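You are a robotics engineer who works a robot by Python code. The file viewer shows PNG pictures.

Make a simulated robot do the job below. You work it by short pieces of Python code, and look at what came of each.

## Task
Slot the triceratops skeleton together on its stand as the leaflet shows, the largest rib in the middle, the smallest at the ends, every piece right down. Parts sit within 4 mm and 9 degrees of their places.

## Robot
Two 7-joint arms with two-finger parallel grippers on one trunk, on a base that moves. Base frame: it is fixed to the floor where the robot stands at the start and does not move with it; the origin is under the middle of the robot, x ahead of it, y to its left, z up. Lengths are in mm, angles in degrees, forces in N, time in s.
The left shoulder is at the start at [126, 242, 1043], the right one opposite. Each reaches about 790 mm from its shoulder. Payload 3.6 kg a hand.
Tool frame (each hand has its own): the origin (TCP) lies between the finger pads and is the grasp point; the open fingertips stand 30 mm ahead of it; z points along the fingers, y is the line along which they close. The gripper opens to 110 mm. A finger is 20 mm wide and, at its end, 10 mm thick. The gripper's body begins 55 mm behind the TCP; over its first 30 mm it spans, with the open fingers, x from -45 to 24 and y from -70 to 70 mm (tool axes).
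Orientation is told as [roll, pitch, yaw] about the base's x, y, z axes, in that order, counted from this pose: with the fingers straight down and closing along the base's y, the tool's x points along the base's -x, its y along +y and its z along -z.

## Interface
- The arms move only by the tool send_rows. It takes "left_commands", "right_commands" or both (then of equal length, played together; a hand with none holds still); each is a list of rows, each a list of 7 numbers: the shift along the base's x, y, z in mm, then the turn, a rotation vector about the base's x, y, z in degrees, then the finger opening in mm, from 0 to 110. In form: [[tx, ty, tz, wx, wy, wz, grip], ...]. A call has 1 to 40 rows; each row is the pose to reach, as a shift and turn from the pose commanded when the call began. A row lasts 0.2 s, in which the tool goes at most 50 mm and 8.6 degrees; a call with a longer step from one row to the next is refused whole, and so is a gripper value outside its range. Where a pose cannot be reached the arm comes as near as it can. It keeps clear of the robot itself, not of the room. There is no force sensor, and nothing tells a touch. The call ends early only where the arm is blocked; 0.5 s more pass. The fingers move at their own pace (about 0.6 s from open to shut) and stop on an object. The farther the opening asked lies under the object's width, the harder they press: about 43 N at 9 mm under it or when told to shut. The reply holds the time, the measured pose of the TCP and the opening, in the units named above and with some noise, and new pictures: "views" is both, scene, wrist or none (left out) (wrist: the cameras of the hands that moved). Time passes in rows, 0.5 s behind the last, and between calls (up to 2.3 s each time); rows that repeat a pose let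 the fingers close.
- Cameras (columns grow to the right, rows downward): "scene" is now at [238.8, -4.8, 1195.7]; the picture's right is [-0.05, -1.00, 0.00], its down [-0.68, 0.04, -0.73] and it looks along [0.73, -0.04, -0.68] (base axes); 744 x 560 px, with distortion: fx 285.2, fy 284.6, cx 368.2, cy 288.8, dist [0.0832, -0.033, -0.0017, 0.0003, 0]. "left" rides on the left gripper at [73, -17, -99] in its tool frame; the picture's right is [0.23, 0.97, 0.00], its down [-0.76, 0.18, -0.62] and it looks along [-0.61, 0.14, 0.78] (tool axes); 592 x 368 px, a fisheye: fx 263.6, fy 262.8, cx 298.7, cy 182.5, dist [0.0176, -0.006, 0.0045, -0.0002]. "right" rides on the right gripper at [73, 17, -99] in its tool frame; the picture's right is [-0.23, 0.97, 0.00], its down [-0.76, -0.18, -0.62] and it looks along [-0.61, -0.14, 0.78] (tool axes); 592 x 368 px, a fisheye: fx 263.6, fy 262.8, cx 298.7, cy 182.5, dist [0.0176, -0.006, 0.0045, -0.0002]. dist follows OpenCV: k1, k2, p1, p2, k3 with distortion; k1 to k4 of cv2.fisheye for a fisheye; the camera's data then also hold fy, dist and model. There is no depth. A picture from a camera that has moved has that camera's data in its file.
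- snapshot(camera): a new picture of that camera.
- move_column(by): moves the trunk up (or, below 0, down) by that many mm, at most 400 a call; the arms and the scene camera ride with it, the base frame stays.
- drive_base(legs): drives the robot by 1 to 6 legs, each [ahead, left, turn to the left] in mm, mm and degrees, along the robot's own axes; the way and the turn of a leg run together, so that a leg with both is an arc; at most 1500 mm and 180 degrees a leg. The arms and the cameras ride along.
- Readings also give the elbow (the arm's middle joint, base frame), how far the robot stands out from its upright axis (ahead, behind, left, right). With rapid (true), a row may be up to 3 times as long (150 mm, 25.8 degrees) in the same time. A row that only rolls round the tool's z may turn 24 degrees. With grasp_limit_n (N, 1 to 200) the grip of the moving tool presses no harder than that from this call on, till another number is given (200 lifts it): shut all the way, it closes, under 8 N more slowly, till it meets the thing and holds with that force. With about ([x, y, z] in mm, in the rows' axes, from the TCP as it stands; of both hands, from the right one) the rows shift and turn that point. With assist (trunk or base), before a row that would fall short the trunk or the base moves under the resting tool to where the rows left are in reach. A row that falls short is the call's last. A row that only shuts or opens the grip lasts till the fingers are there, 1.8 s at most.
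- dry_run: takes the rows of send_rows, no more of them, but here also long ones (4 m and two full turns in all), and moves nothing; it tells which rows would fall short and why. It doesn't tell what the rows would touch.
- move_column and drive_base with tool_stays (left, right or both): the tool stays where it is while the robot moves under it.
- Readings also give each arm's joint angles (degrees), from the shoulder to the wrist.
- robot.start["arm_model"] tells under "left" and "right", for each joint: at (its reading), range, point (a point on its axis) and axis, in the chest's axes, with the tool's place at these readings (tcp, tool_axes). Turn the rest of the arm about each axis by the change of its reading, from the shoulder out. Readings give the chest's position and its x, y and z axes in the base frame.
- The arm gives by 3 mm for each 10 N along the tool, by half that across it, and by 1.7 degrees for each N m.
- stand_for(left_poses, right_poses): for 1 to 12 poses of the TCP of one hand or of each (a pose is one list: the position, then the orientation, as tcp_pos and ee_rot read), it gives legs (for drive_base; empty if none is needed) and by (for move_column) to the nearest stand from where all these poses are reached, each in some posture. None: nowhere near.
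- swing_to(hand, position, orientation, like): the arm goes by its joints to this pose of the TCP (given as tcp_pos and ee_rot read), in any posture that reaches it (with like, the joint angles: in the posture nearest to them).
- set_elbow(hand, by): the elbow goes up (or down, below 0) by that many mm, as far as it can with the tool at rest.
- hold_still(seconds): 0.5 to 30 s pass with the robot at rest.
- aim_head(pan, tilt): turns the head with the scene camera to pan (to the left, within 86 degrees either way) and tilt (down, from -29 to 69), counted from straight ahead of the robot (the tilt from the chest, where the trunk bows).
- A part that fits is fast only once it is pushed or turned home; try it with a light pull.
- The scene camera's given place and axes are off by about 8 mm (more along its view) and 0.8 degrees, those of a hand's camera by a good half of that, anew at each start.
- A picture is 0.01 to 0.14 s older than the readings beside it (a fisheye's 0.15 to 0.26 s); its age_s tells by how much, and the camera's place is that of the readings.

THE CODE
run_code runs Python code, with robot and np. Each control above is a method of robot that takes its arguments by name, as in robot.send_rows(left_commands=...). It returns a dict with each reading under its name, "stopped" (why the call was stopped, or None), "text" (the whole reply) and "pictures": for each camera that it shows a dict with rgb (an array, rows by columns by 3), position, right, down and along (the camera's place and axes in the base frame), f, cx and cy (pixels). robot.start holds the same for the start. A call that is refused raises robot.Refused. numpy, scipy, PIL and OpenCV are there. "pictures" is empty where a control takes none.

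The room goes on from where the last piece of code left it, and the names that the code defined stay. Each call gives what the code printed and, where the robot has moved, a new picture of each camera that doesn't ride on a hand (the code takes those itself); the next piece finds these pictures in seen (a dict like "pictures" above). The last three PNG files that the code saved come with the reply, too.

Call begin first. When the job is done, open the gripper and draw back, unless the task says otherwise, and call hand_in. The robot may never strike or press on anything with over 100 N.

Request:
begin()

```text
The code runs in /workdir/runs/start0.
t: 0.0
left_tcp_pos: [501.6, 169.6, 1068.9]
left_ee_rot: [0.0, 0.0, 0.1]
left_width: 110.1
left_joint angles: [143.6, 36.6, -98.6, 97.6, 163.5, -123.5, 104.3]
left_elbow: [343.7, 404.8, 1199.5]
right_tcp_pos: [346.2, -224.0, 1067.6]
right_ee_rot: [0.0, 0.0, 0.0]
right_width: 110.1
right_joint angles: [134.9, 56.0, -70.3, 129.7, -104.2, 142.2, -151.4]
right_elbow: [296.8, -482.9, 1141.5]
trunk travel left (down, up): [-162.0, 601.0]
robot x, y, heading: [-0.8, 1.5, -0.1]
stands out: [557.0, 275.0, 473.0, 554.0]
chest position: [107.5, 0.7, 1049.1]
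chest axes: [[0.9547, 0.0, -0.2977], [0.0, 1.0, 0.0], [0.2977, 0.0, 0.9547]]
head pan, tilt: [-3.0, 43.1]
at 0 s; pictures: scene
```

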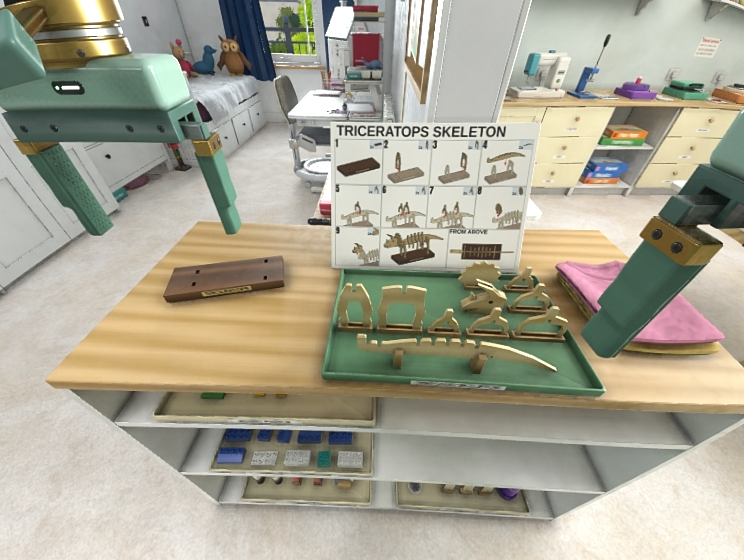

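```python
from PIL import Image
import cv2, os
print(robot.start.keys())
print(robot.start['pictures'].keys())
p=robot.start['pictures']['scene']
print({k:v for k,v in p.items() if k!='rgb'})
print(robot.start['arm_model'])
im=Image.fromarray(p['rgb'])
im.crop((320,110,560,280)).resize((1440,1020),Image.LANCZOS).save('a.png')
im.crop((310,250,620,410)).resize((1550,800),Image.LANCZOS).save('b.png')
print(os.getcwd())
```

```text
dict_keys(['stopped', 'text', 't', 'left_tcp_pos', 'left_ee_rot', 'left_width', 'left_joint angles', 'left_elbow', 'right_tcp_pos', 'right_ee_rot', 'right_width', 'right_joint angles', 'right_elbow', 'trunk travel left (down, up)', 'robot x, y, heading', 'stands out', 'chest position', 'chest axes', 'head pan, tilt', 'pictures', 'arm_model'])
dict_keys(['scene', 'right', 'left'])
{'position': array([ 238.8,   -4.8, 1195.7]), 'right': array([-0.053 , -0.9986,  0.    ]), 'down': array([-0.6826,  0.0363, -0.7299]), 'along': array([ 0.7288, -0.0387, -0.6836]), 'f': 285.2, 'cx': 368.2, 'cy': 288.8, 'fy': 284.6, 'dist': array([ 0.0832, -0.033 , -0.0017,  0.0003,  0.    ]), 'model': 'radial', 'age_s': 0.035}
{'left': {'at': [143.59, 36.6, -98.59, 97.6, 163.49, -123.48, 104.34], 'range': [[-66.0, 170.0], [-23.0, 147.0], [-147.0, 147.0], [2.0, 144.0], [-164.0, 164.0], [-164.0, 164.0], [-172.0, 172.0]], 'point': [[19.3, 173.7, 0.1], [19.3, 241.8, 0.1], [63.8, 297.6, 60.6], [181.5, 404.6, 213.0], [234.2, 339.0, 260.6], [313.1, 169.5, 318.8], [329.5, 169.5, 266.3]], 'axis': [[0.0, -1.0, 0.0], [-0.8051, 0.0, 0.5931], [-0.4762, -0.5962, -0.6464], [0.7432, 0.1199, -0.6582], [-0.4028, 0.8657, -0.2971], [-0.95, 0.2138, 0.2276], [-0.2977, 0.0003, 0.9547]], 'slides': [False, False, False, False, False, False, False], 'tcp': [369.7, 169.4, 137.4], 'tool_axes': [[-0.9547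, -0.001, -0.2977], [-0.0009, 1.0, -0.0006], [0.2977, -0.0003, -0.9547]]}, 'right': {'at': [134.91, 55.98, -70.29, 129.71, -104.18, 142.2, -151.39], 'range': [[-66.0, 170.0], [-23.0, 147.0], [-147.0, 147.0], [2.0, 144.0], [-164.0, 164.0], [-164.0, 164.0], [-172.0, 172.0]], 'point': [[19.3, -173.6, 0.1], [19.3, -241.7, 0.1], [56.3, -319.2, 37.1], [152.0, -484.9, 146.5], [165.6, -407.5, 202.8], [163.4, -224.5, 272.3], [179.8, -224.5, 219.8]], 'axis': [[0.0, -1.0, 0.0], [0.7064, 0.0, -0.7078], [0.396, -0.8288, 0.3953], [-0.8629, -0.1887, 0.4688], [-0.0115, 0.9348, 0.355], [-0.2468, 0.7603, -0.6009], [0.2978, 0.0, -0.9546]], 'slides': [False, False, False, False, False, False, False], 'tcp': [220.0, -224.4, 90.9], 'tool_axes': [[-0.9546, 0.0001, -0.2978], [0.0001, 1.0, 0.0001], [0.2978, 0.0, -0.9546]]}}
/workdir/runs/start0
at 0 s; pictures: a.png, b.png
```

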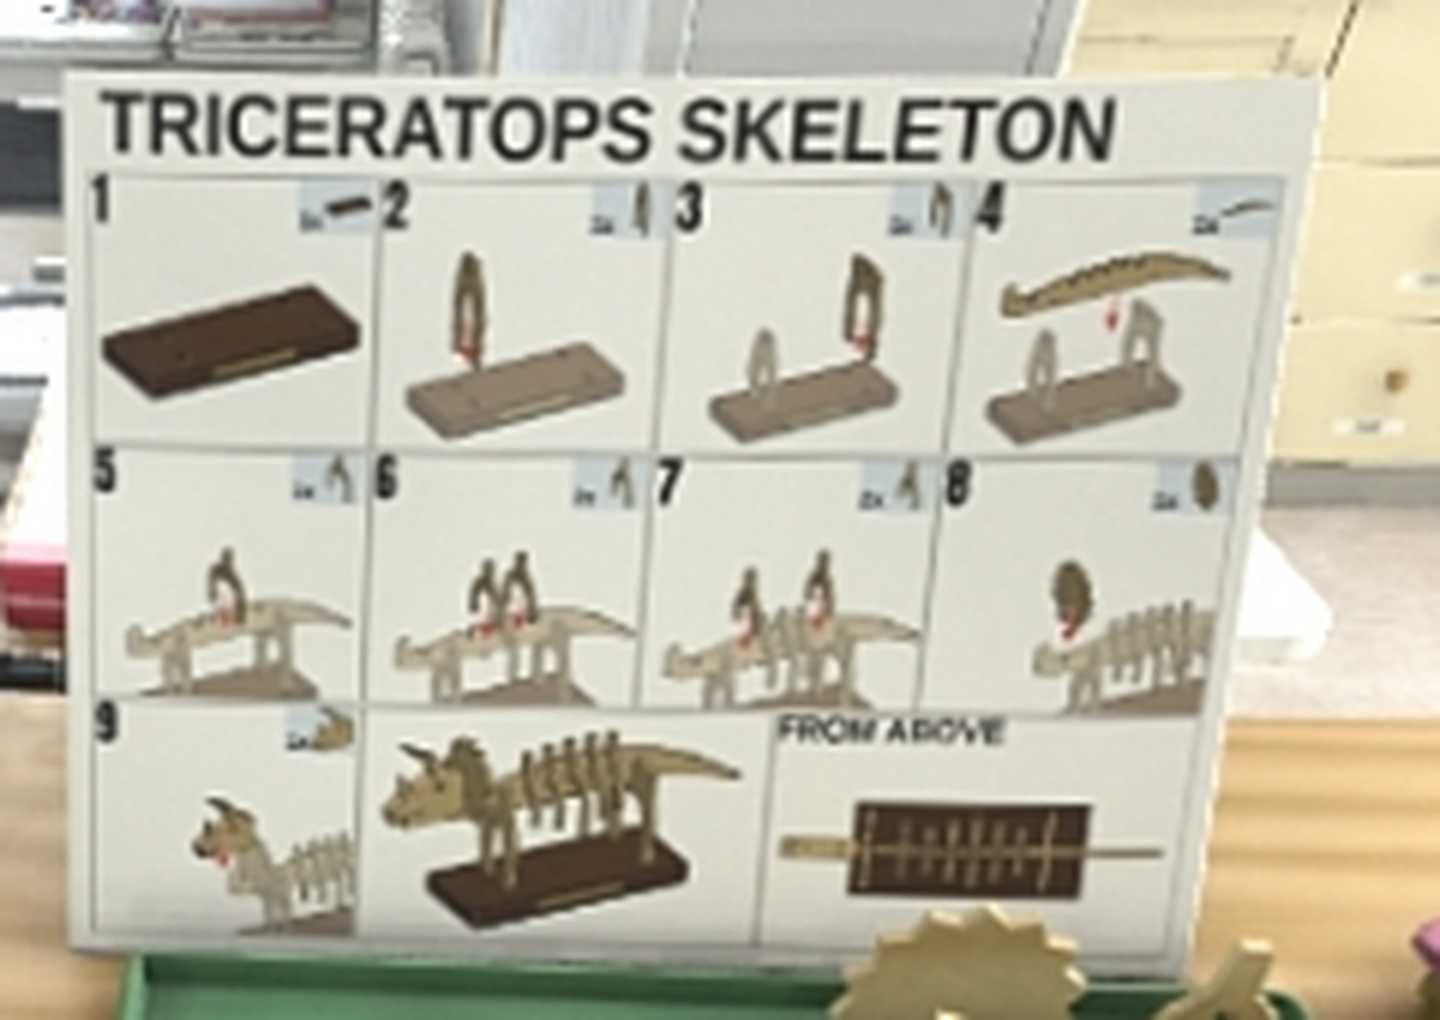

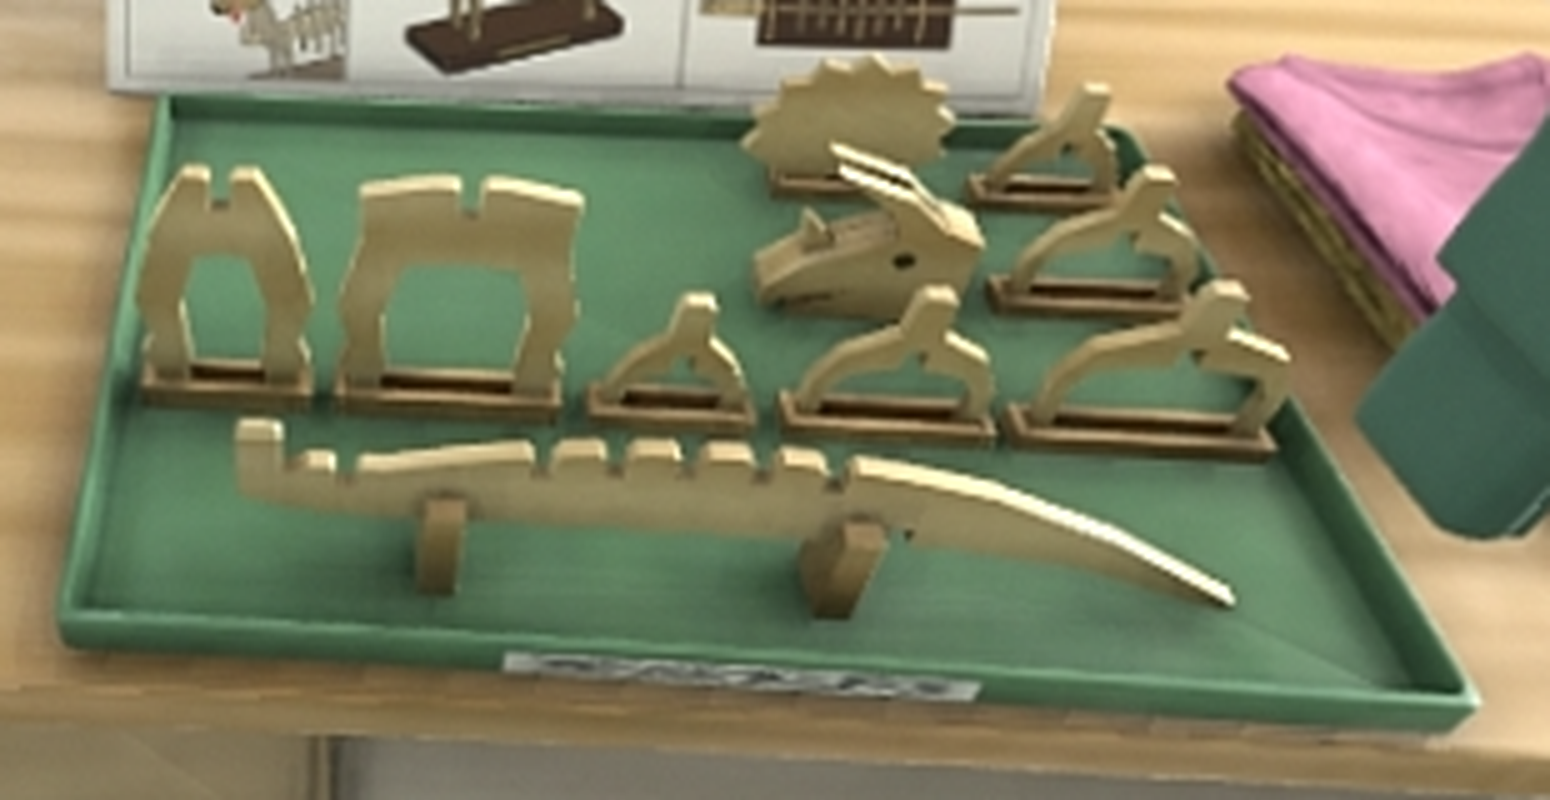

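```python
from scipy.spatial.transform import Rotation as Rot
from scipy.optimize import least_squares
np.set_printoptions(precision=2,suppress=True,linewidth=160)
def Kof(p): return np.array([[p['f'],0,p['cx']],[0,p.get('fy',p['f']),p['cy']],[0,0,1.]])
def Rc(p):
    M=np.array([p['right'],p['down'],p['along']],float)
    u,s,vt=np.linalg.svd(M); return u@vt
def proj(p,X):
    X=np.atleast_2d(np.array(X,float)); c=(X-p['position'])@Rc(p).T
    if p['model']=='radial':
        uv,_=cv2.projectPoints(c.reshape(-1,1,3),np.zeros(3),np.zeros(3),Kof(p),np.array(p['dist'],float))
        return uv.reshape(-1,2)
    r=np.hypot(c[:,0],c[:,1]); th=np.arctan2(r,c[:,2]); k=p['dist']
    td=th*(1+k[0]*th**2+k[1]*th**4+k[2]*th**6+k[3]*th**8); s=td/np.maximum(r,1e-9)
    return np.stack([p['f']*c[:,0]*s+p['cx'],p['fy']*c[:,1]*s+p['cy']],1)
def rayc(p,uv):
    uv=np.atleast_2d(np.array(uv,float))
    if p['model']=='radial':
        n=cv2.undistortPointsIter(uv.reshape(-1,1,2),Kof(p),np.array(p['dist'],float),None,None,(3,50,1e-9)).reshape(-1,2)
        d=np.c_[n,np.ones(len(n))]
    else:
        x=(uv[:,0]-p['cx'])/p['f']; y=(uv[:,1]-p['cy'])/p['fy']; td=np.hypot(x,y); th=td.copy(); k=p['dist']
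        for i in range(20): th=td/(1+k[0]*th**2+k[1]*th**4+k[2]*th**6+k[3]*th**8)
        s=np.sin(th)/np.maximum(td,1e-9); d=np.c_[x*s,y*s,np.cos(th)]
    return d/np.linalg.norm(d,axis=1,keepdims=True)
def ray(p,uv): return rayc(p,uv)@Rc(p)
def onz(p,uv,z):
    d=ray(p,uv); t=(z-p['position'][2])/d[:,2]; return p['position']+d*t[:,None]
def tri(obs):
    A=np.zeros((3,3));b=np.zeros(3)
    for p,uv in obs:
        d=ray(p,uv)[0];M=np.eye(3)-np.outer(d,d);A+=M;b+=M@p['position']
    X=np.linalg.solve(A,b)
    return X,[float(np.linalg.norm(proj(p,X)[0]-uv)) for p,uv in obs]
def save(p,name,box=None,s=2):
    im=Image.fromarray(p['rgb'] if isinstance(p,dict) else p)
    if box: im=im.crop(box)
    im.resize((int(im.width*s),int(im.height*s)),Image.LANCZOS).save(name)
S0=robot.start['pictures']
for h in ['left','right']:
    print({k:v for k,v in S0[h].items() if k!='rgb'})
    save(S0[h],h+'.png')
```

```text
{'position': array([ 428.6,  153.4, 1167.7]), 'right': array([-0.23,  0.97,  0.  ]), 'down': array([0.76, 0.18, 0.62]), 'along': array([ 0.61,  0.14, -0.78]), 'f': 263.6, 'cx': 298.7, 'cy': 182.5, 'fy': 262.8, 'dist': array([ 0.02, -0.01,  0.  , -0.  ]), 'model': 'fisheye', 'age_s': 0.203}
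{'position': array([ 274.6, -206.4, 1168.8]), 'right': array([ 0.23,  0.97, -0.  ]), 'down': array([ 0.76, -0.18,  0.62]), 'along': array([ 0.61, -0.14, -0.78]), 'f': 263.6, 'cx': 298.7, 'cy': 182.5, 'fy': 262.8, 'dist': array([ 0.02, -0.01,  0.  , -0.  ]), 'model': 'fisheye', 'age_s': 0.166}
at 0 s; pictures: left.png, right.png
```

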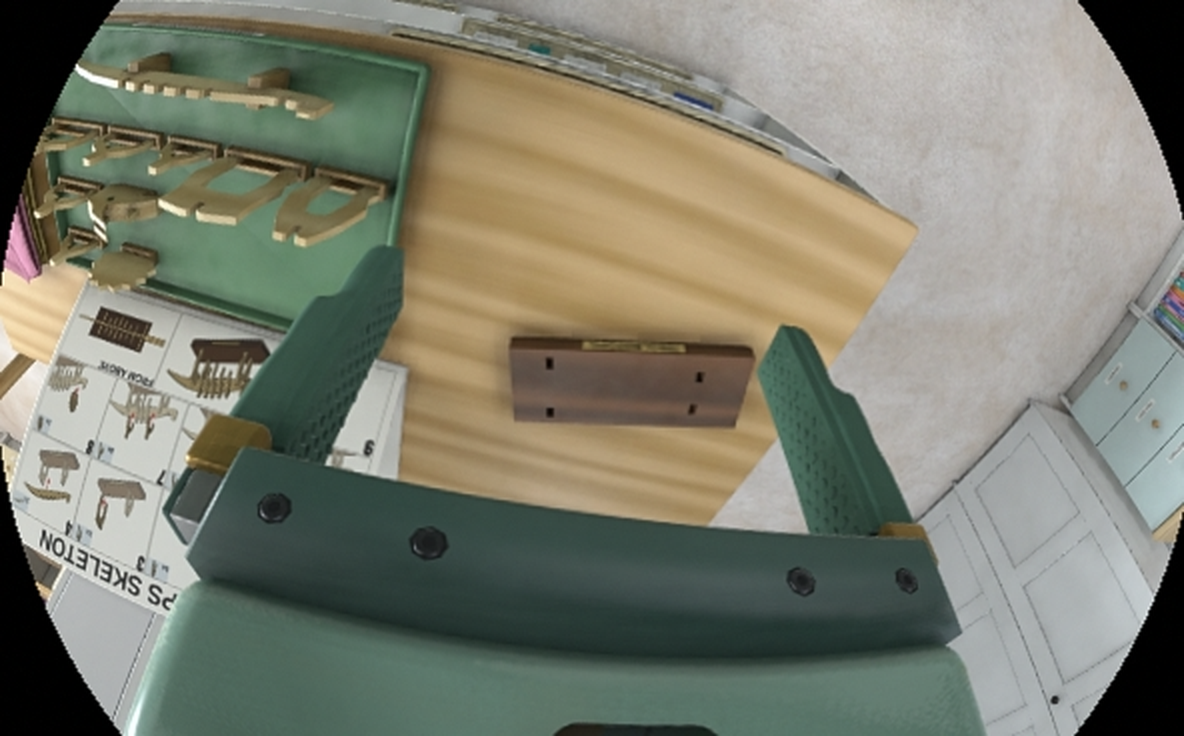

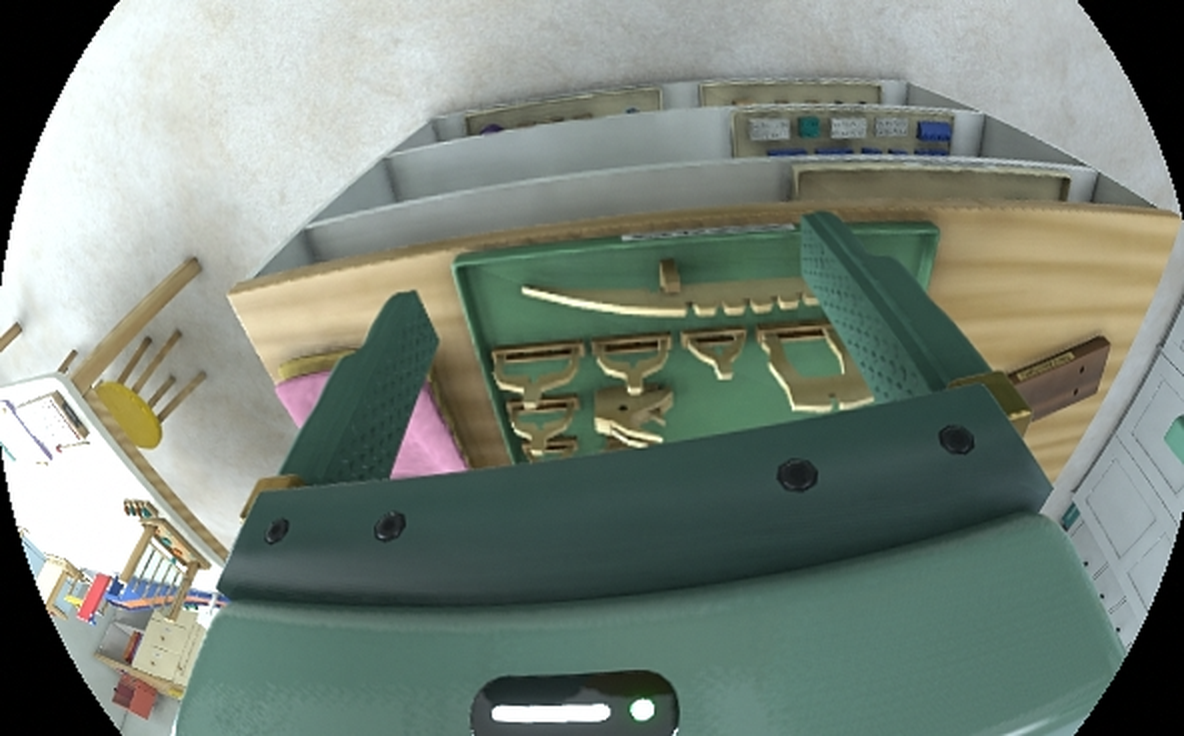

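```python
np.set_printoptions(precision=4,suppress=True,linewidth=160)
print({k:v for k,v in S0['left'].items() if k!='rgb'})
np.set_printoptions(precision=2,suppress=True,linewidth=160)
from PIL import ImageDraw
def zoom(p,name,box,s=8,step=10,pts=None,lines=None,gamma=1.0):
    a=p['rgb'] if isinstance(p,dict) else p
    if gamma!=1: a=(255*(a/255.)**gamma).astype(np.uint8)
    im=Image.fromarray(a).crop(box); im=im.resize((im.width*s,im.height*s),Image.BICUBIC)
    d=ImageDraw.Draw(im)
    T=lambda u,v:((u-box[0]+.5)*s,(v-box[1]+.5)*s)
    if step:
      for u in range((box[0]//step+1)*step,box[2],step):
        x=T(u,0)[0]; d.line([(x,0),(x,8)],fill=(255,0,0)); d.text((x-8,9),str(u),fill=(255,0,0))
        for v in range((box[1]//step+1)*step,box[3],step):
            y=T(u,v)[1]; d.point([(x,y),(x-1,y),(x,y-1),(x-1,y-1)],fill=(255,0,0))
      for v in range((box[1]//step+1)*step,box[3],step):
        y=T(0,v)[1]; d.line([(0,y),(8,y)],fill=(255,0,0)); d.text((10,y-5),str(v),fill=(255,0,0))
    if pts is not None:
        for u,v in pts:
            x,y=T(u,v); d.line([(x-4,y),(x+4,y)],fill=(0,255,255)); d.line([(x,y-4),(x,y+4)],fill=(0,255,255))
    if lines is not None:
        for L in lines: d.line([T(*q) for q in L],fill=(255,0,255),width=1)
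    if name: im.save(name)
    return im
zoom(S0['scene'],'a.png',(150,240,300,315))
zoom(S0['left'],'b.png',(240,155,390,230))
```

```text
{'position': array([ 428.6,  153.4, 1167.7]), 'right': array([-0.229 ,  0.9734,  0.0004]), 'down': array([0.762 , 0.179 , 0.6223]), 'along': array([ 0.6057,  0.1428, -0.7828]), 'f': 263.6, 'cx': 298.7, 'cy': 182.5, 'fy': 262.8, 'dist': array([ 0.0176, -0.006 ,  0.0045, -0.0002]), 'model': 'fisheye', 'age_s': 0.203}
at 0 s; pictures: a.png, b.png
```

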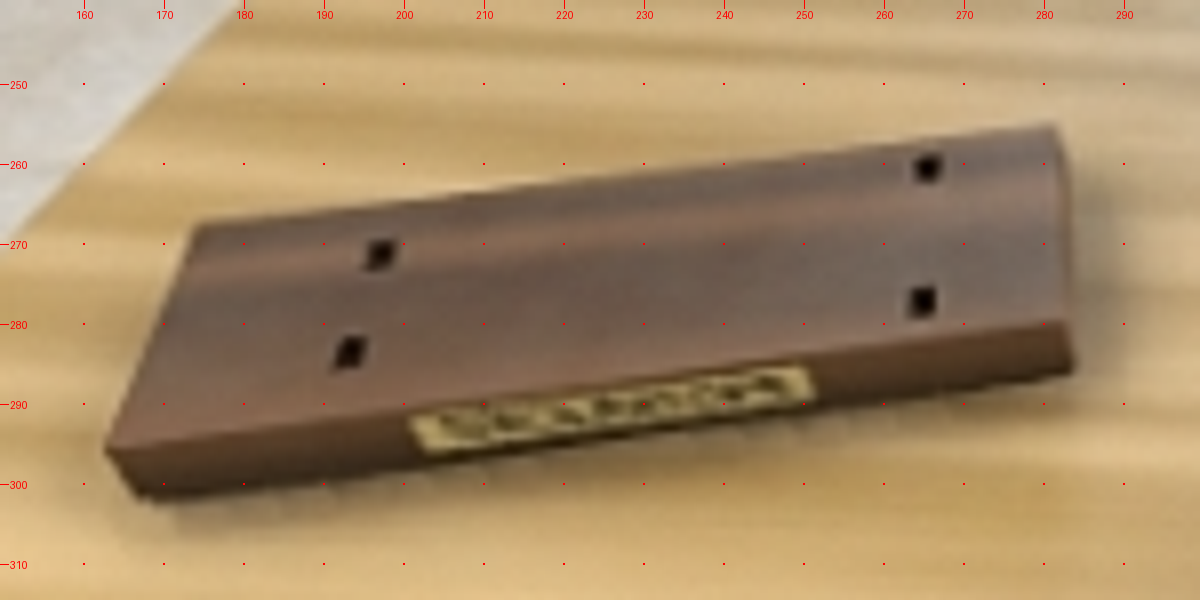

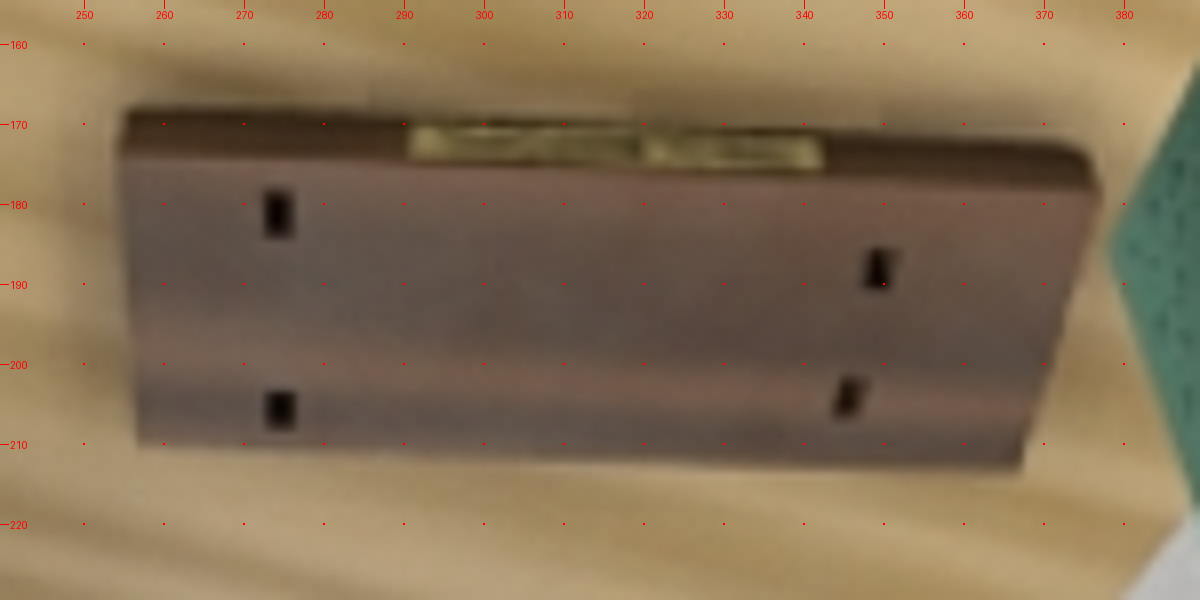

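```python
sc=S0['scene'];L=S0['left'];R_=S0['right']
for n,a,b in [('Ffar',(197,271.3),(345.5,204.2)),('Fnear',(193.3,283.5),(349.3,188.2)),('Hfar',(265.4,260.4),(274.5,205.7)),('Hnear',(264.7,277.2),(274.2,181.2)),
   ('c1',(173.8,267.6),(367.2,213.6)),('c2',(162.5,295.6),(377,178.5)),('c3',(281.5,255.2),(256.5,210)),('c4',(282.8,279.6),(254.3,174)),('b4',(283.6,286),(255.3,168)),
   ('tablecorner',(47,381),(458,115))]:
    print(n,*tri([(sc,a),(L,b)]))
for n,a,b in [('tail',(556.5,370),(262,145)),('trayR',(605,390.5),(227,130.5)),('trayL',(322,374),(469,112)),('rib L top',(555.5,307),(266.5,197)),('ribS',(449.5,309.5),(362.5,188)),('ribM',(497.5,308),(317.5,195))]:
    print(n,*tri([(sc,a),(R_,b)]))
```

```text
Ffar [730.46 320.98 808.63] [3.885069597327184, 3.9575228411989785]
Fnear [694.3  315.66 806.05] [4.018980161310842, 3.987177988781222]
Hfar [761.48 190.82 810.51] [3.210301536075666, 3.790463901913933]
Hnear [705.76 180.87 808.95] [3.539122962930886, 4.179911900322628]
c1 [749.8  375.73 804.19] [3.899721166956412, 3.665438649679362]
c2 [664.24 359.91 803.02] [4.694706003181189, 4.112217127011795]
c3 [779.67 159.26 810.95] [3.2511173426222677, 3.877404313162891]
c4 [701.46 144.75 804.62] [3.444325118795287, 4.133058327747951]
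b4 [697.94 144.82 790.64] [3.8233107767833734, 4.537561707953656]
tablecorner [516.63 487.44 758.86] [6.799811990252192, 3.6741983000171503]
tail [ 479.85 -320.16  777.79] [1.4986769761690706, 1.2683257276902797]
trayR [ 438.69 -368.35  781.73] [0.237798705906626, 0.17609987086861306]
trayL [487.33  56.76 778.39] [0.46542920125197246, 0.398595703524112]
rib L top [ 543.72 -322.92  849.5 ] [2.169055792560741, 2.084571712228849]
ribS [ 573.67 -164.85  826.92] [0.9143726017252024, 0.9282651054671031]
ribM [ 564.72 -242.36  835.36] [0.6019761874665012, 0.6047660000800886]
at 0 s; pictures: none, as the robot has not moved
```

```python
import time
r=robot.snapshot(camera='left'); print(r['text']); print(r.keys())
for i in range(6):
    r=robot.snapshot(camera='left'); p=r['pictures']['left']
    print(p['position'],p['along']*100,r.get('left_tcp_pos'),r.get('left_ee_rot'))
import scipy; print(cv2.__version__,scipy.__version__,os.cpu_count())
```

```text
taken
dict_keys(['stopped', 'text', 'taken', 'pictures'])
[ 428.6  153.4 1167.7] [ 60.57  14.28 -78.28] None None
[ 428.6  153.4 1167.7] [ 60.57  14.28 -78.28] None None
[ 428.6  153.4 1167.7] [ 60.57  14.28 -78.28] None None
[ 428.6  153.4 1167.7] [ 60.57  14.28 -78.28] None None
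[ 428.6  153.4 1167.7] [ 60.57  14.28 -78.28] None None
[ 428.6  153.4 1167.7] [ 60.57  14.28 -78.28] None None
4.12.0 1.16.1 2
at 0 s; pictures: none, as the robot has not moved
```

```python
R0=np.diag([-1.,1,-1])
def RPY(r,p,y): return Rot.from_euler('xyz',[r,p,y],degrees=True).as_matrix()@R0
def toRPY(R): return Rot.from_matrix(R@R0.T).as_euler('xyz',degrees=True)
def rv(v): return Rot.from_rotvec(np.array(v,float),degrees=True).as_matrix()
def torv(R): return Rot.from_matrix(R).as_rotvec(degrees=True)
last={}
def upd(r):
    for k,v in r.items():
        if k not in('pictures',): last[k]=v
    return r
def meas(h): return np.array(last[h+'_tcp_pos'],float),RPY(*last[h+'_ee_rot'])
for i in range(6):
    r=upd(robot.hold_still(seconds=0.5)); print(r['left_tcp_pos'],r['left_ee_rot'],r['right_tcp_pos'],r['right_ee_rot'],r['left_width'],r['robot x, y, heading'],r['chest position'])
print(r['text'])
```

```text
[501.4, 169.7, 1069.4] [0.0, 0.1, 0.1] [345.9, -224.0, 1067.2] [0.0, 0.1, 0.0] 110.1 [-0.8, 1.5, -0.1] [107.5, 0.7, 1049.1]
[501.3, 169.6, 1069.4] [0.0, 0.1, 0.1] [346.6, -224.1, 1067.7] [0.0, 0.1, 0.0] 110.1 [-0.8, 1.5, -0.1] [107.5, 0.7, 1049.1]
[501.3, 169.6, 1069.4] [0.0, 0.1, 0.1] [346.5, -224.0, 1067.7] [0.0, 0.1, 0.0] 110.1 [-0.8, 1.5, -0.1] [107.5, 0.7, 1049.1]
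[501.3, 169.6, 1069.4] [0.0, 0.1, 0.1] [346.6, -224.0, 1067.7] [0.0, 0.1, 0.0] 110.1 [-0.8, 1.5, -0.1] [107.5, 0.7, 1049.1]
[501.3, 169.6, 1069.4] [0.0, 0.1, 0.1] [346.6, -224.1, 1067.7] [0.0, 0.1, 0.0] 110.1 [-0.8, 1.5, -0.1] [107.5, 0.7, 1049.1]
[501.3, 169.6, 1069.4] [0.0, 0.1, 0.1] [346.6, -224.1, 1067.7] [0.0, 0.1, 0.0] 110.1 [-0.8, 1.5, -0.1] [107.5, 0.7, 1049.1]
t: 3.1
left_tcp_pos: [501.3, 169.6, 1069.4]
left_ee_rot: [0.0, 0.1, 0.1]
left_width: 110.1
left_joint angles: [143.7, 36.6, -98.6, 97.6, 163.6, -123.5, 104.4]
left_elbow: [342.0, 407.0, 1200.4]
right_tcp_pos: [346.6, -224.1, 1067.7]
right_ee_rot: [0.0, 0.1, 0.0]
right_width: 110.1
right_joint angles: [134.9, 56.0, -70.4, 129.6, -104.2, 142.2, -151.5]
right_elbow: [298.1, -484.1, 1144.4]
trunk travel left (down, up): [-162.0, 601.0]
robot x, y, heading: [-0.8, 1.5, -0.1]
stands out: [557.0, 275.0, 473.0, 554.0]
chest position: [107.5, 0.7, 1049.1]
chest axes: [[0.9547, 0.0, -0.2977], [0.0, 1.0, 0.0], [0.2977, 0.0, 0.9547]]
head pan, tilt: [-3.0, 43.1]
at 3 s; pictures: scene
```

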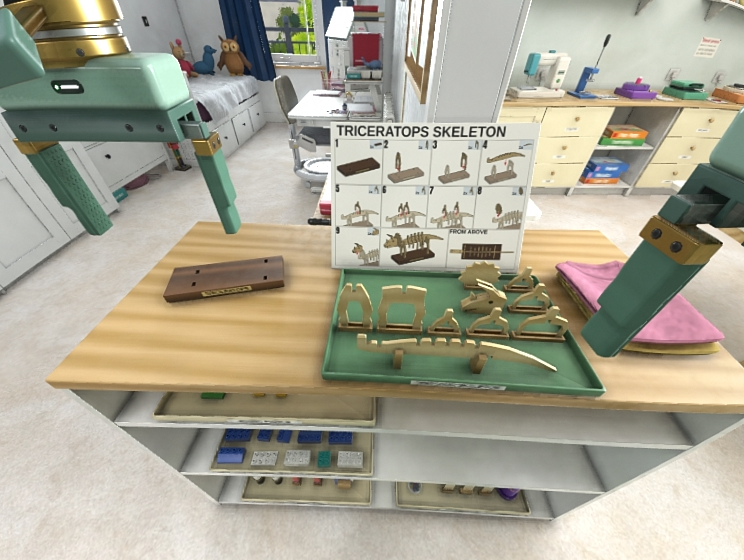

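```python
print(onz(sc,[(332,268),(519,273),(47,381),(196,222),(600,231),(743,407),(322,378),(603,396),(336,270),(530,276)],770))
print(tri([(sc,(332,268)),(L,(203.5,184))]))
print(tri([(sc,(519,273)),(L,(42,142))]))
CMD={h:meas(h) for h in ['left','right']}
CMD['left']=(np.array([501.6,169.6,1069.0]),RPY(0,0,0)); CMD['right']=(np.array([346.4,-224,1067.6]),RPY(0,0,0))
GRIP={'left':110,'right':110}
def rowto(h,P,R,g=None):
    P0,Rr=CMD[h]; return [*map(float,np.array(P)-P0),*map(float,torv(R@Rr.T)),float(GRIP[h] if g is None else g)]
def dry(h,poses):
    r=robot.dry_run(**{h+'_commands':[rowto(h,P,R) for P,R in poses]}); print(r['text']); return r
r=dry('left',[([720,250,950],RPY(0,0,9)),([720,320,880],RPY(0,0,9)),([720,320,980],RPY(0,0,9)),([600,0,980],RPY(0,0,84)),([545,-320,980],RPY(0,0,84)),([545,-320,850],RPY(0,0,84)),([660,-320,850],RPY(0,0,84))])
r=dry('left',[([720,250,950],RPY(0,0,9)),([720,320,880],RPY(0,0,9)),([720,320,980],RPY(0,0,9)),([600,0,980],RPY(0,0,-96)),([545,-320,980],RPY(0,0,-96)),([545,-320,850],RPY(0,0,-96)),([660,-320,850],RPY(0,0,-96))])
```

```text
[[ 769.15   52.72  770.  ]
 [ 726.59 -373.46  770.  ]
 [ 507.23  483.2   770.  ]
 [ 991.86  439.08  770.  ]
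 [ 882.76 -652.85  770.  ]
 [ 408.32 -563.31  770.  ]
 [ 484.29   57.39  770.  ]
 [ 436.24 -370.05  770.  ]
 [ 761.2    43.09  770.  ]
 [ 714.92 -392.65  770.  ]]
(array([764.53,  48.12, 782.11]), [3.2230543024500244, 3.841200967375159])
(array([ 735.8 , -379.42,  777.3 ]), [5.552172576675272, 5.153120331248998])
left hand would fall short: row 3, 5, 6, 7 (row 3: the arm is stretched; short by 41.0 mm and 0.0 degrees; no clear posture reaches the last pose from here; it does with the base 212.0 mm ahead and -212.0 to the left; with assist the robot looks for a place from which the rows are in reach)
left hand would fall short: row 3, 5, 6, 7 (row 3: the arm is stretched; short by 41.0 mm and 0.0 degrees; no clear posture reaches the last pose from here; it does with the base 212.0 mm ahead and -212.0 to the left; with assist the robot looks for a place from which the rows are in reach)
at 3 s; pictures: scene
```

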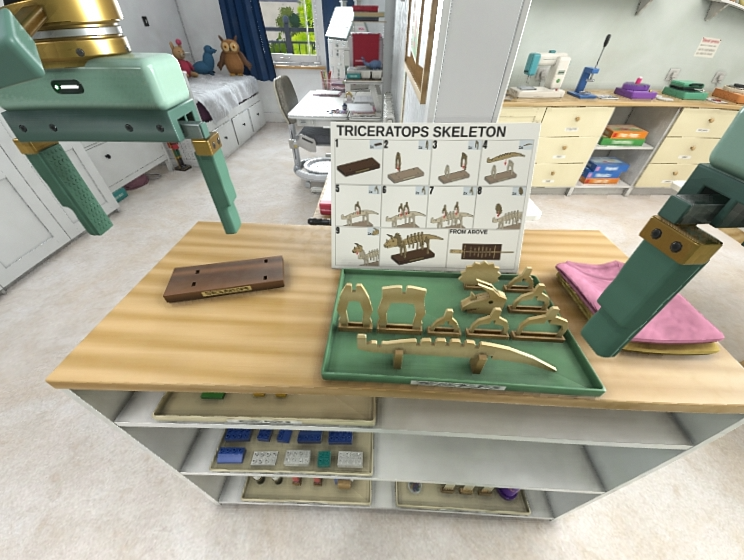

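```python
r=upd(robot.aim_head(pan=0,tilt=69)); print(r['head pan, tilt']); p=r['pictures']['scene']; print(p['position'],p['along']); down=p
```

```text
[0.1, 68.7]
[ 208.2    0.1 1161.6] [ 0.36  0.   -0.93]
at 4 s; pictures: scene
```

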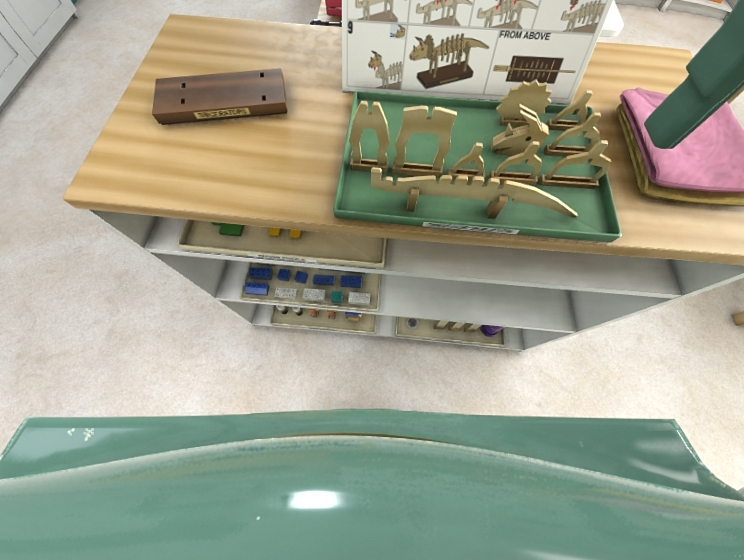

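```python
print(onz(down,[(260,330),(520,350),(372,408)],0))
r=upd(robot.drive_base(legs=[[0,250,0],[170,0,0]])); print(r['text'])
```

```text
[[ 477.01  443.25    0.  ]
 [ 399.82 -598.95    0.  ]
 [ 182.35  -13.98    0.  ]]
t: 8.9
left_tcp_pos: [671.0, 423.6, 1069.1]
left_ee_rot: [0.0, 0.0, 0.1]
left_width: 110.1
left_joint angles: [143.6, 36.6, -98.6, 97.6, 163.5, -123.5, 104.3]
left_elbow: [514.3, 659.4, 1198.6]
right_tcp_pos: [514.5, 30.7, 1069.9]
right_ee_rot: [0.0, 0.0, 0.1]
right_width: 110.1
right_joint angles: [134.9, 56.0, -70.3, 129.7, -104.2, 142.2, -151.5]
right_elbow: [465.7, -233.0, 1144.4]
trunk travel left (down, up): [-162.0, 601.0]
robot x, y, heading: [170.3, 252.8, 0.4]
stands out: [557.0, 302.0, 473.0, 554.0]
chest position: [274.7, 254.2, 1049.4]
chest axes: [[0.9548, 0.0009, -0.2972], [-0.001, 1.0, 0.0001], [0.2972, 0.0002, 0.9548]]
head pan, tilt: [0.1, 68.7]
at 9 s; pictures: scene
```

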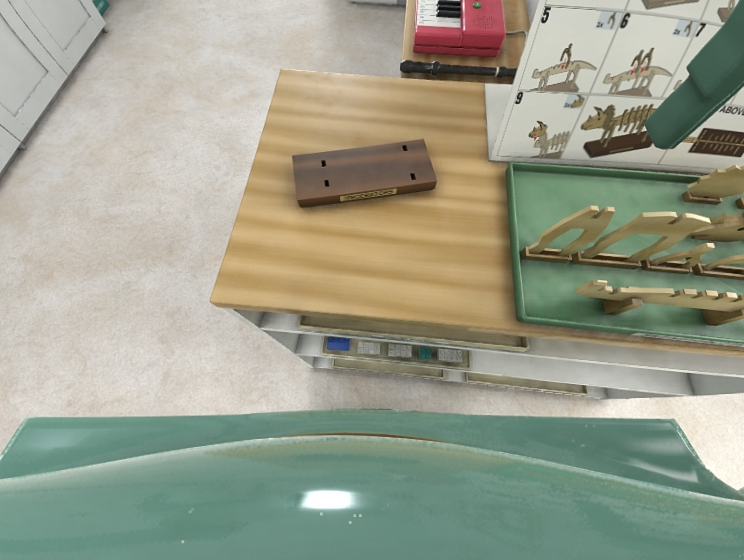

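```python
for h in CMD: CMD[h]=meas(h)
AM=robot.start['arm_model']
def fk(h,q,full=False):
    m=AM[h]; T=np.eye(4); pts=[]
    for i in range(7):
        a=np.array(m['axis'][i]);a=a/np.linalg.norm(a);p=np.array(m['point'][i])
        pts.append((T@np.r_[p,1])[:3])
        R=rv(a*(q[i]-m['at'][i])); Ti=np.eye(4);Ti[:3,:3]=R;Ti[:3,3]=p-R@p; T=T@Ti
    C=np.array(last['chest axes']).T; c=np.array(last['chest position'])
    P=C@(T@np.r_[m['tcp'],1])[:3]+c; R=C@T[:3,:3]@np.array(m['tool_axes']).T
    if full: return P,R,np.array(pts)@C.T+c
    return P,R
for h in CMD:
    P,R,pts=fk(h,last[h+'_joint angles'],True); print(P,toRPY(R),meas(h)[0]);print(pts)
for yaw in (84,-96):
  print(yaw)
  r=dry('right',[([720,250,980],RPY(0,0,9)),([705,380,900],RPY(0,0,9)),([705,380,980],RPY(0,0,9)),([600,0,980],RPY(0,0,yaw)),([600,0,870],RPY(0,0,yaw)),([510,-130,840],RPY(0,0,yaw)),([545,-320,980],RPY(0,0,yaw)),([545,-320,850],RPY(0,0,yaw)),([660,-320,850],RPY(0,0,yaw)),([705,380,980],RPY(0,0,yaw+15))])
```

```text
[ 668.34  424.03 1070.75] [ 0.01 -0.03  0.07] [ 671.   423.6 1069.1]
[[ 292.98  427.92 1043.78]
 [ 292.92  496.02 1043.78]
 [ 353.32  551.87 1088.34]
 [ 510.87  659.01 1198.9 ]
 [ 575.4   593.47 1228.68]
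 [ 668.22  424.05 1260.77]
 [ 668.27  424.07 1205.77]]
[ 512.1    29.93 1070.75] [ 0.02 -0.03  0.12] [ 514.5   30.7 1069.9]
[[ 293.33   80.62 1043.74]
 [ 293.4    12.52 1043.74]
 [ 339.78  -64.96 1068.04]
 [ 463.8  -230.6  1143.98]
 [ 493.49 -153.2  1193.71]
 [ 511.98   29.79 1260.77]
 [ 512.03   29.8  1205.77]]
84
right hand would fall short: row 2, 3, 4, 5, 6, 7, 8, 9, 10 (row 2: the arm would meet the other arm; short by 70.0 mm and 0.0 degrees; the last pose is in reach with the trunk moved by 100.0 mm; with assist the robot looks for a place from which the rows are in reach)
-96
right hand would fall short: row 2, 3, 4, 10 (row 2: the arm would meet the other arm; short by 70.0 mm and 0.0 degrees; the last pose is in reach with the trunk moved by 100.0 mm; with assist the robot looks for a place from which the rows are in reach)
at 9 s; pictures: scene
```

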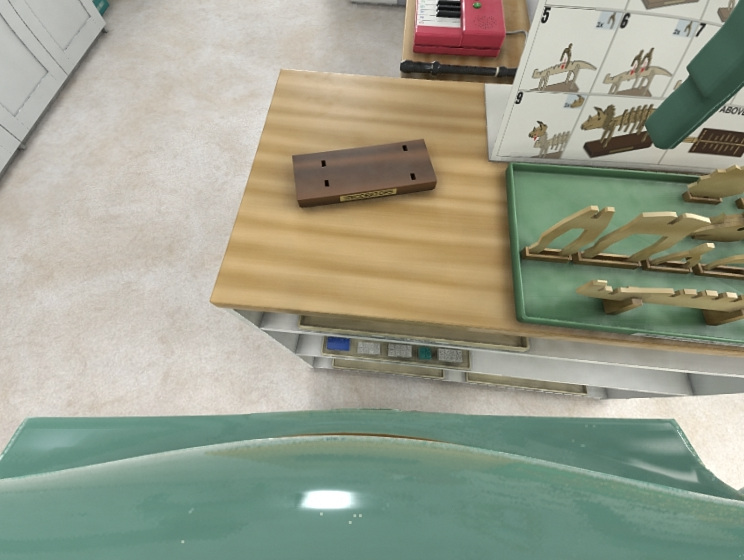

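```python
def rows_to(h,P,R,g=None,v=30,w=7,hold=0,n=None):
    P0,Rr=CMD[h]; d=np.array(P,float)-P0; a=torv(R@Rr.T)
    if n is None: n=max(1,int(np.ceil(max(np.linalg.norm(d)/v,np.linalg.norm(a)/w))))
    g=GRIP[h] if g is None else g
    rows=[[*map(float,d*(i/n)),*map(float,a*(i/n)),float(g)] for i in range(1,n+1)]
    return rows+[rows[-1]]*hold
def go(h,P=None,R=None,g=None,v=30,w=7,hold=0,quiet=False,check=True,**kw):
    P=CMD[h][0] if P is None else np.array(P,float); R=CMD[h][1] if R is None else R
    rows=rows_to(h,P,R,g,v,w,hold)
    if len(rows)>40:
        P0,Rr=CMD[h]; go(h,(P0+P)/2,rv(torv(R@Rr.T)/2)@Rr,g,v,w,0,True,check,**kw); return go(h,P,R,g,v,w,hold,quiet,check,**kw)
    if check:
        d=robot.dry_run(**{h+'_commands':rows})
        if 'fall short' in d['text'] and 'no row' not in d['text']: raise RuntimeError(d['text'])
    r=upd(robot.send_rows(**{h+'_commands':rows},**kw))
    if g is not None: GRIP[h]=g
    CMD[h]=(P,R); m=meas(h)
    if not quiet or r['stopped']: print(h,'at',m[0],toRPY(m[1]),'err',m[0]-P,torv(m[1]@R.T),'w',last[h+'_width'],'stop',r['stopped'])
    if r['stopped']: print(r['text']); raise RuntimeError('stopped')
    return r
SH=[]
def snap(h):
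    p=robot.snapshot(camera=h)['pictures'][h]; p['cam']=h
    if h!='scene': p['tcp']=meas(h); p['q']=last[h+'_joint angles']; p['w']=last[h+'_width']
    p['t']=last['t']; p['id']=len(SH); SH.append(p); return p
d=robot.dry_run(left_commands=rows_to('left',[560,620,1070],RPY(0,0,0))); print(d)
```

```text
{'stopped': None, 'text': 'left hand would fall short: row 2, 3, 4, 5, 6, 7, 8 (row 2: joint 5 at its end (1 is at the shoulder); short by 10.0 mm and 0.0 degrees; another posture of the arm reaches the last pose; with assist the robot looks for a place from which the rows are in reach)', 'left hand would fall short': 'row 2, 3, 4, 5, 6, 7, 8 (row 2: joint 5 at its end (1 is at the shoulder); short by 10.0 mm and 0.0 degrees; another posture of the arm reaches the last pose; with assist the robot looks for a place from which the rows are in reach)', 'pictures': {}}
at 9 s; pictures: scene
```

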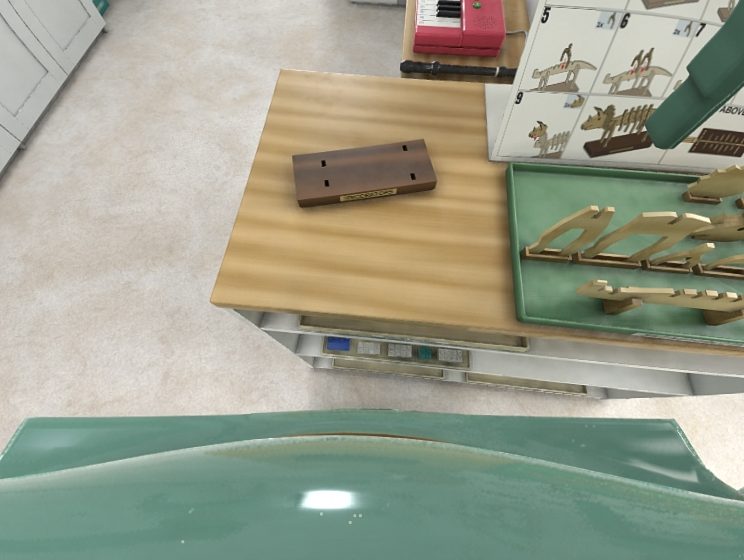

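```python
def ik(h,P,R,q0,reg=0.02):
    rg=np.array(AM[h]['range']); q0=np.clip(np.array(q0,float),rg[:,0]+.5,rg[:,1]-.5)
    def f(q):
        p,r=fk(h,q); return np.r_[p-P,3*torv(r@R.T),reg*(q-q0)]
    s=least_squares(f,q0,bounds=(rg[:,0],rg[:,1]),max_nfev=60)
    return s.x,np.linalg.norm(s.fun[:6])
def iks(h,P,R,n=25,seed=0):
    rg=np.array(AM[h]['range']); g=np.random.default_rng(seed); out=[]
    for i in range(n):
        q,e=ik(h,np.array(P,float),R,rg[:,0]+(rg[:,1]-rg[:,0])*g.uniform(.1,.9,7),0.005)
        if e<1: out.append((np.minimum(q-rg[:,0],rg[:,1]-q).min(),q,fk(h,q,True)[2][3]))
    out.sort(key=lambda t:-t[0]); return out
def aimR(az,el,roll=0):
    # tool z toward azimuth az, el below horizontal; camera (tool x) on top
    z=np.array([np.cos(np.radians(el))*np.cos(np.radians(az)),np.cos(np.radians(el))*np.sin(np.radians(az)),-np.sin(np.radians(el))])
    x=np.array([np.sin(np.radians(el))*np.cos(np.radians(az)),np.sin(np.radians(el))*np.sin(np.radians(az)),np.cos(np.radians(el))])
    return np.c_[x,np.cross(z,x),z]@rv([0,0,roll])
for P,R in [([680,480,880],aimR(-81,5)),([600,380,880],aimR(-30,10)),([620,600,1000],aimR(-60,20))]:
    print(P,toRPY(R))
    for o in iks('left',P,R)[:8]: print(np.round(o[0]),np.round(o[1]),np.round(o[2]))
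```

```text
[680, 480, 880] [-0. 85. 99.]
42.0 [  72.   72.  -75.  102.  -24.   59. -121.] [399. 784. 979.]
42.0 [  54.   69.  -51.  102.  -36.   61. -113.] [388. 778. 946.]
42.0 [  46.   66.  -41.  102.  -43.   63. -108.] [383. 773. 928.]
42.0 [  40.   62.  -31.  102.  -50.   66. -104.] [378. 765. 908.]
42.0 [  43.   64.  -35.  102.  -47.   65. -106.] [380. 769. 917.]
42.0 [ 33.  53. -15. 102. -67.  75. -97.] [372. 739. 863.]
42.0 [ 31.  48. -10. 102. -74.  79. -95.] [371. 724. 843.]
42.0 [ 30.  39.  -1. 102. -86.  89. -93.] [374. 693. 814.]
[600, 380, 880] [  0.  80. 150.]
[620, 600, 1000] [ -0.  70. 120.]
24.0 [104. 104. -83. 120. -43.  57. -82.] [ 246.  806. 1050.]
24.0 [ 72. 107. -58. 120. -28.  53. -94.] [ 247.  801. 1096.]
24.0 [ 74. 107. -59. 120. -29.  53. -93.] [ 246.  802. 1093.]
24.0 [  58.  110.  -48.  120.  -19.   52. -102.] [ 250.  796. 1124.]
24.0 [  42.  117.  -40.  120.   -5.   52. -115.] [ 261.  783. 1165.]
24.0 [-22.  72.  54. 120. -64.  68. -70.] [259. 800. 976.]
24.0 [  4.  62.  39. 120. -81.  83. -65.] [286. 780. 913.]
24.0 [ 11.  58.  37. 120. -87.  89. -64.] [298. 771. 893.]
at 9 s; pictures: none, as the robot has not moved
```

```python
def swing(h,P,R,like=None):
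    kw={} if like is None else {'like':[float(x) for x in like]}
    r=upd(robot.swing_to(hand=h,position=[float(x) for x in P],orientation=[float(x) for x in toRPY(R)],**kw))
    m=meas(h); CMD[h]=(np.array(P,float),R)
    print(h,'at',m[0],toRPY(m[1]),'err',m[0]-P,torv(m[1]@R.T),'q',last[h+'_joint angles'],'stop',r['stopped']); return r
P=np.array([680,560,1020.]);R=aimR(-75,20)
q,e=ik('left',P,R,[60,75,-60,100,-30,58,-110]);print(q,e)
r=swing('left',P,R,q)
p=snap('left'); save(p,'a.png')
r=upd(robot.aim_head(pan=-20,tilt=50))
```

```text
[ 79.34  82.27 -51.66 103.71 -51.28  73.48 -85.44] 0.01163892756837875
left at [ 682.   560.2 1019.3] [  0.4  70.  105.2] err [ 2.   0.2 -0.7] [-0.04  0.13 -0.18] q [78.6, 82.2, -51.1, 103.6, -51.2, 73.7, -85.7] stop None
at 15 s; pictures: scene, a.png
```

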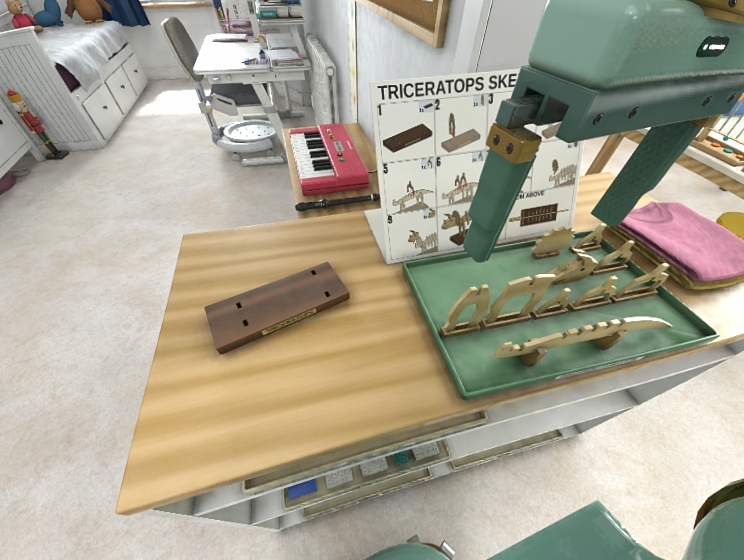

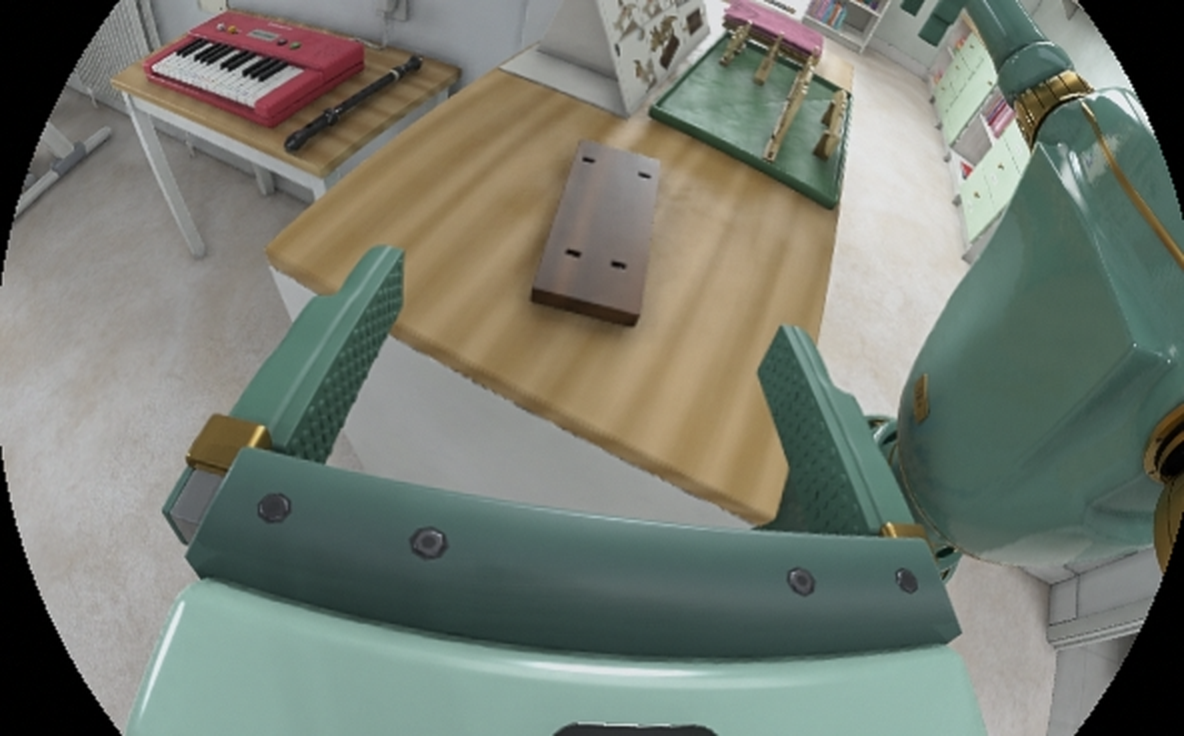

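```python
def go(h,P=None,R=None,g=None,v=30,w=7,hold=0,quiet=False,check=True,**kw):
    P=CMD[h][0] if P is None else np.array(P,float); R=CMD[h][1] if R is None else R
    rows=rows_to(h,P,R,g,v,w,hold)
    if len(rows)>40:
        P0,Rr=CMD[h]; go(h,(P0+P)/2,rv(torv(R@Rr.T)/2)@Rr,g,v,w,0,True,check,**kw); return go(h,P,R,g,v,w,hold,quiet,check,**kw)
    if check:
        d=robot.dry_run(**{h+'_commands':rows})
        if any('would fall short' in k for k in d if isinstance(d[k],str) and d[k].startswith('row')): raise RuntimeError(d['text'])
    r=upd(robot.send_rows(**{h+'_commands':rows},**kw))
    if g is not None: GRIP[h]=g
    CMD[h]=(P,R); m=meas(h)
    if not quiet or r['stopped']: print(h,'at',m[0],toRPY(m[1]),'err',m[0]-P,torv(m[1]@R.T),'w',last[h+'_width'],'stop',r['stopped'])
    if r['stopped']: print(r['text']); raise RuntimeError('stopped')
    return r
print(robot.dry_run(right_commands=rows_to('right',[660,240,960],RPY(0,0,9)))['text'])
r=go('right',[660,240,960],RPY(0,0,9),hold=2); print(r['text'])
p=snap('right'); save(p,'a.png')
```

```text
every row is in reach
right at [657.7 239.8 960.2] [-0.1  0.1  8.6] err [-2.3 -0.2  0.2] [-0.11  0.08 -0.4 ] w 110.1 stop None
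t: 17.3
left_tcp_pos: [680.3, 560.1, 1019.4]
left_ee_rot: [0.4, 70.0, 105.2]
left_width: 110.1
left_joint angles: [78.7, 82.4, -51.0, 103.8, -51.1, 73.7, -85.6]
left_elbow: [354.9, 802.0, 1029.7]
right_tcp_pos: [657.7, 239.8, 960.2]
right_ee_rot: [-0.1, 0.1, 8.6]
right_width: 110.1
right_joint angles: [119.0, 15.0, -84.4, 96.9, -118.5, 120.0, -146.4]
right_elbow: [595.6, -39.0, 1111.3]
right joints allow a turn about the tool's z of: [340.0, -30.0]
trunk travel left (down, up): [-162.0, 601.0]
robot x, y, heading: [170.1, 252.8, 0.4]
stands out: [584.0, 302.0, 611.0, 351.0]
chest position: [274.4, 253.3, 1049.0]
chest axes: [[0.9547, 0.0009, -0.2975], [-0.0009, 1.0, 0.0001], [0.2975, 0.0002, 0.9547]]
head pan, tilt: [-19.9, 50.1]
at 17 s; pictures: scene, a.png
```

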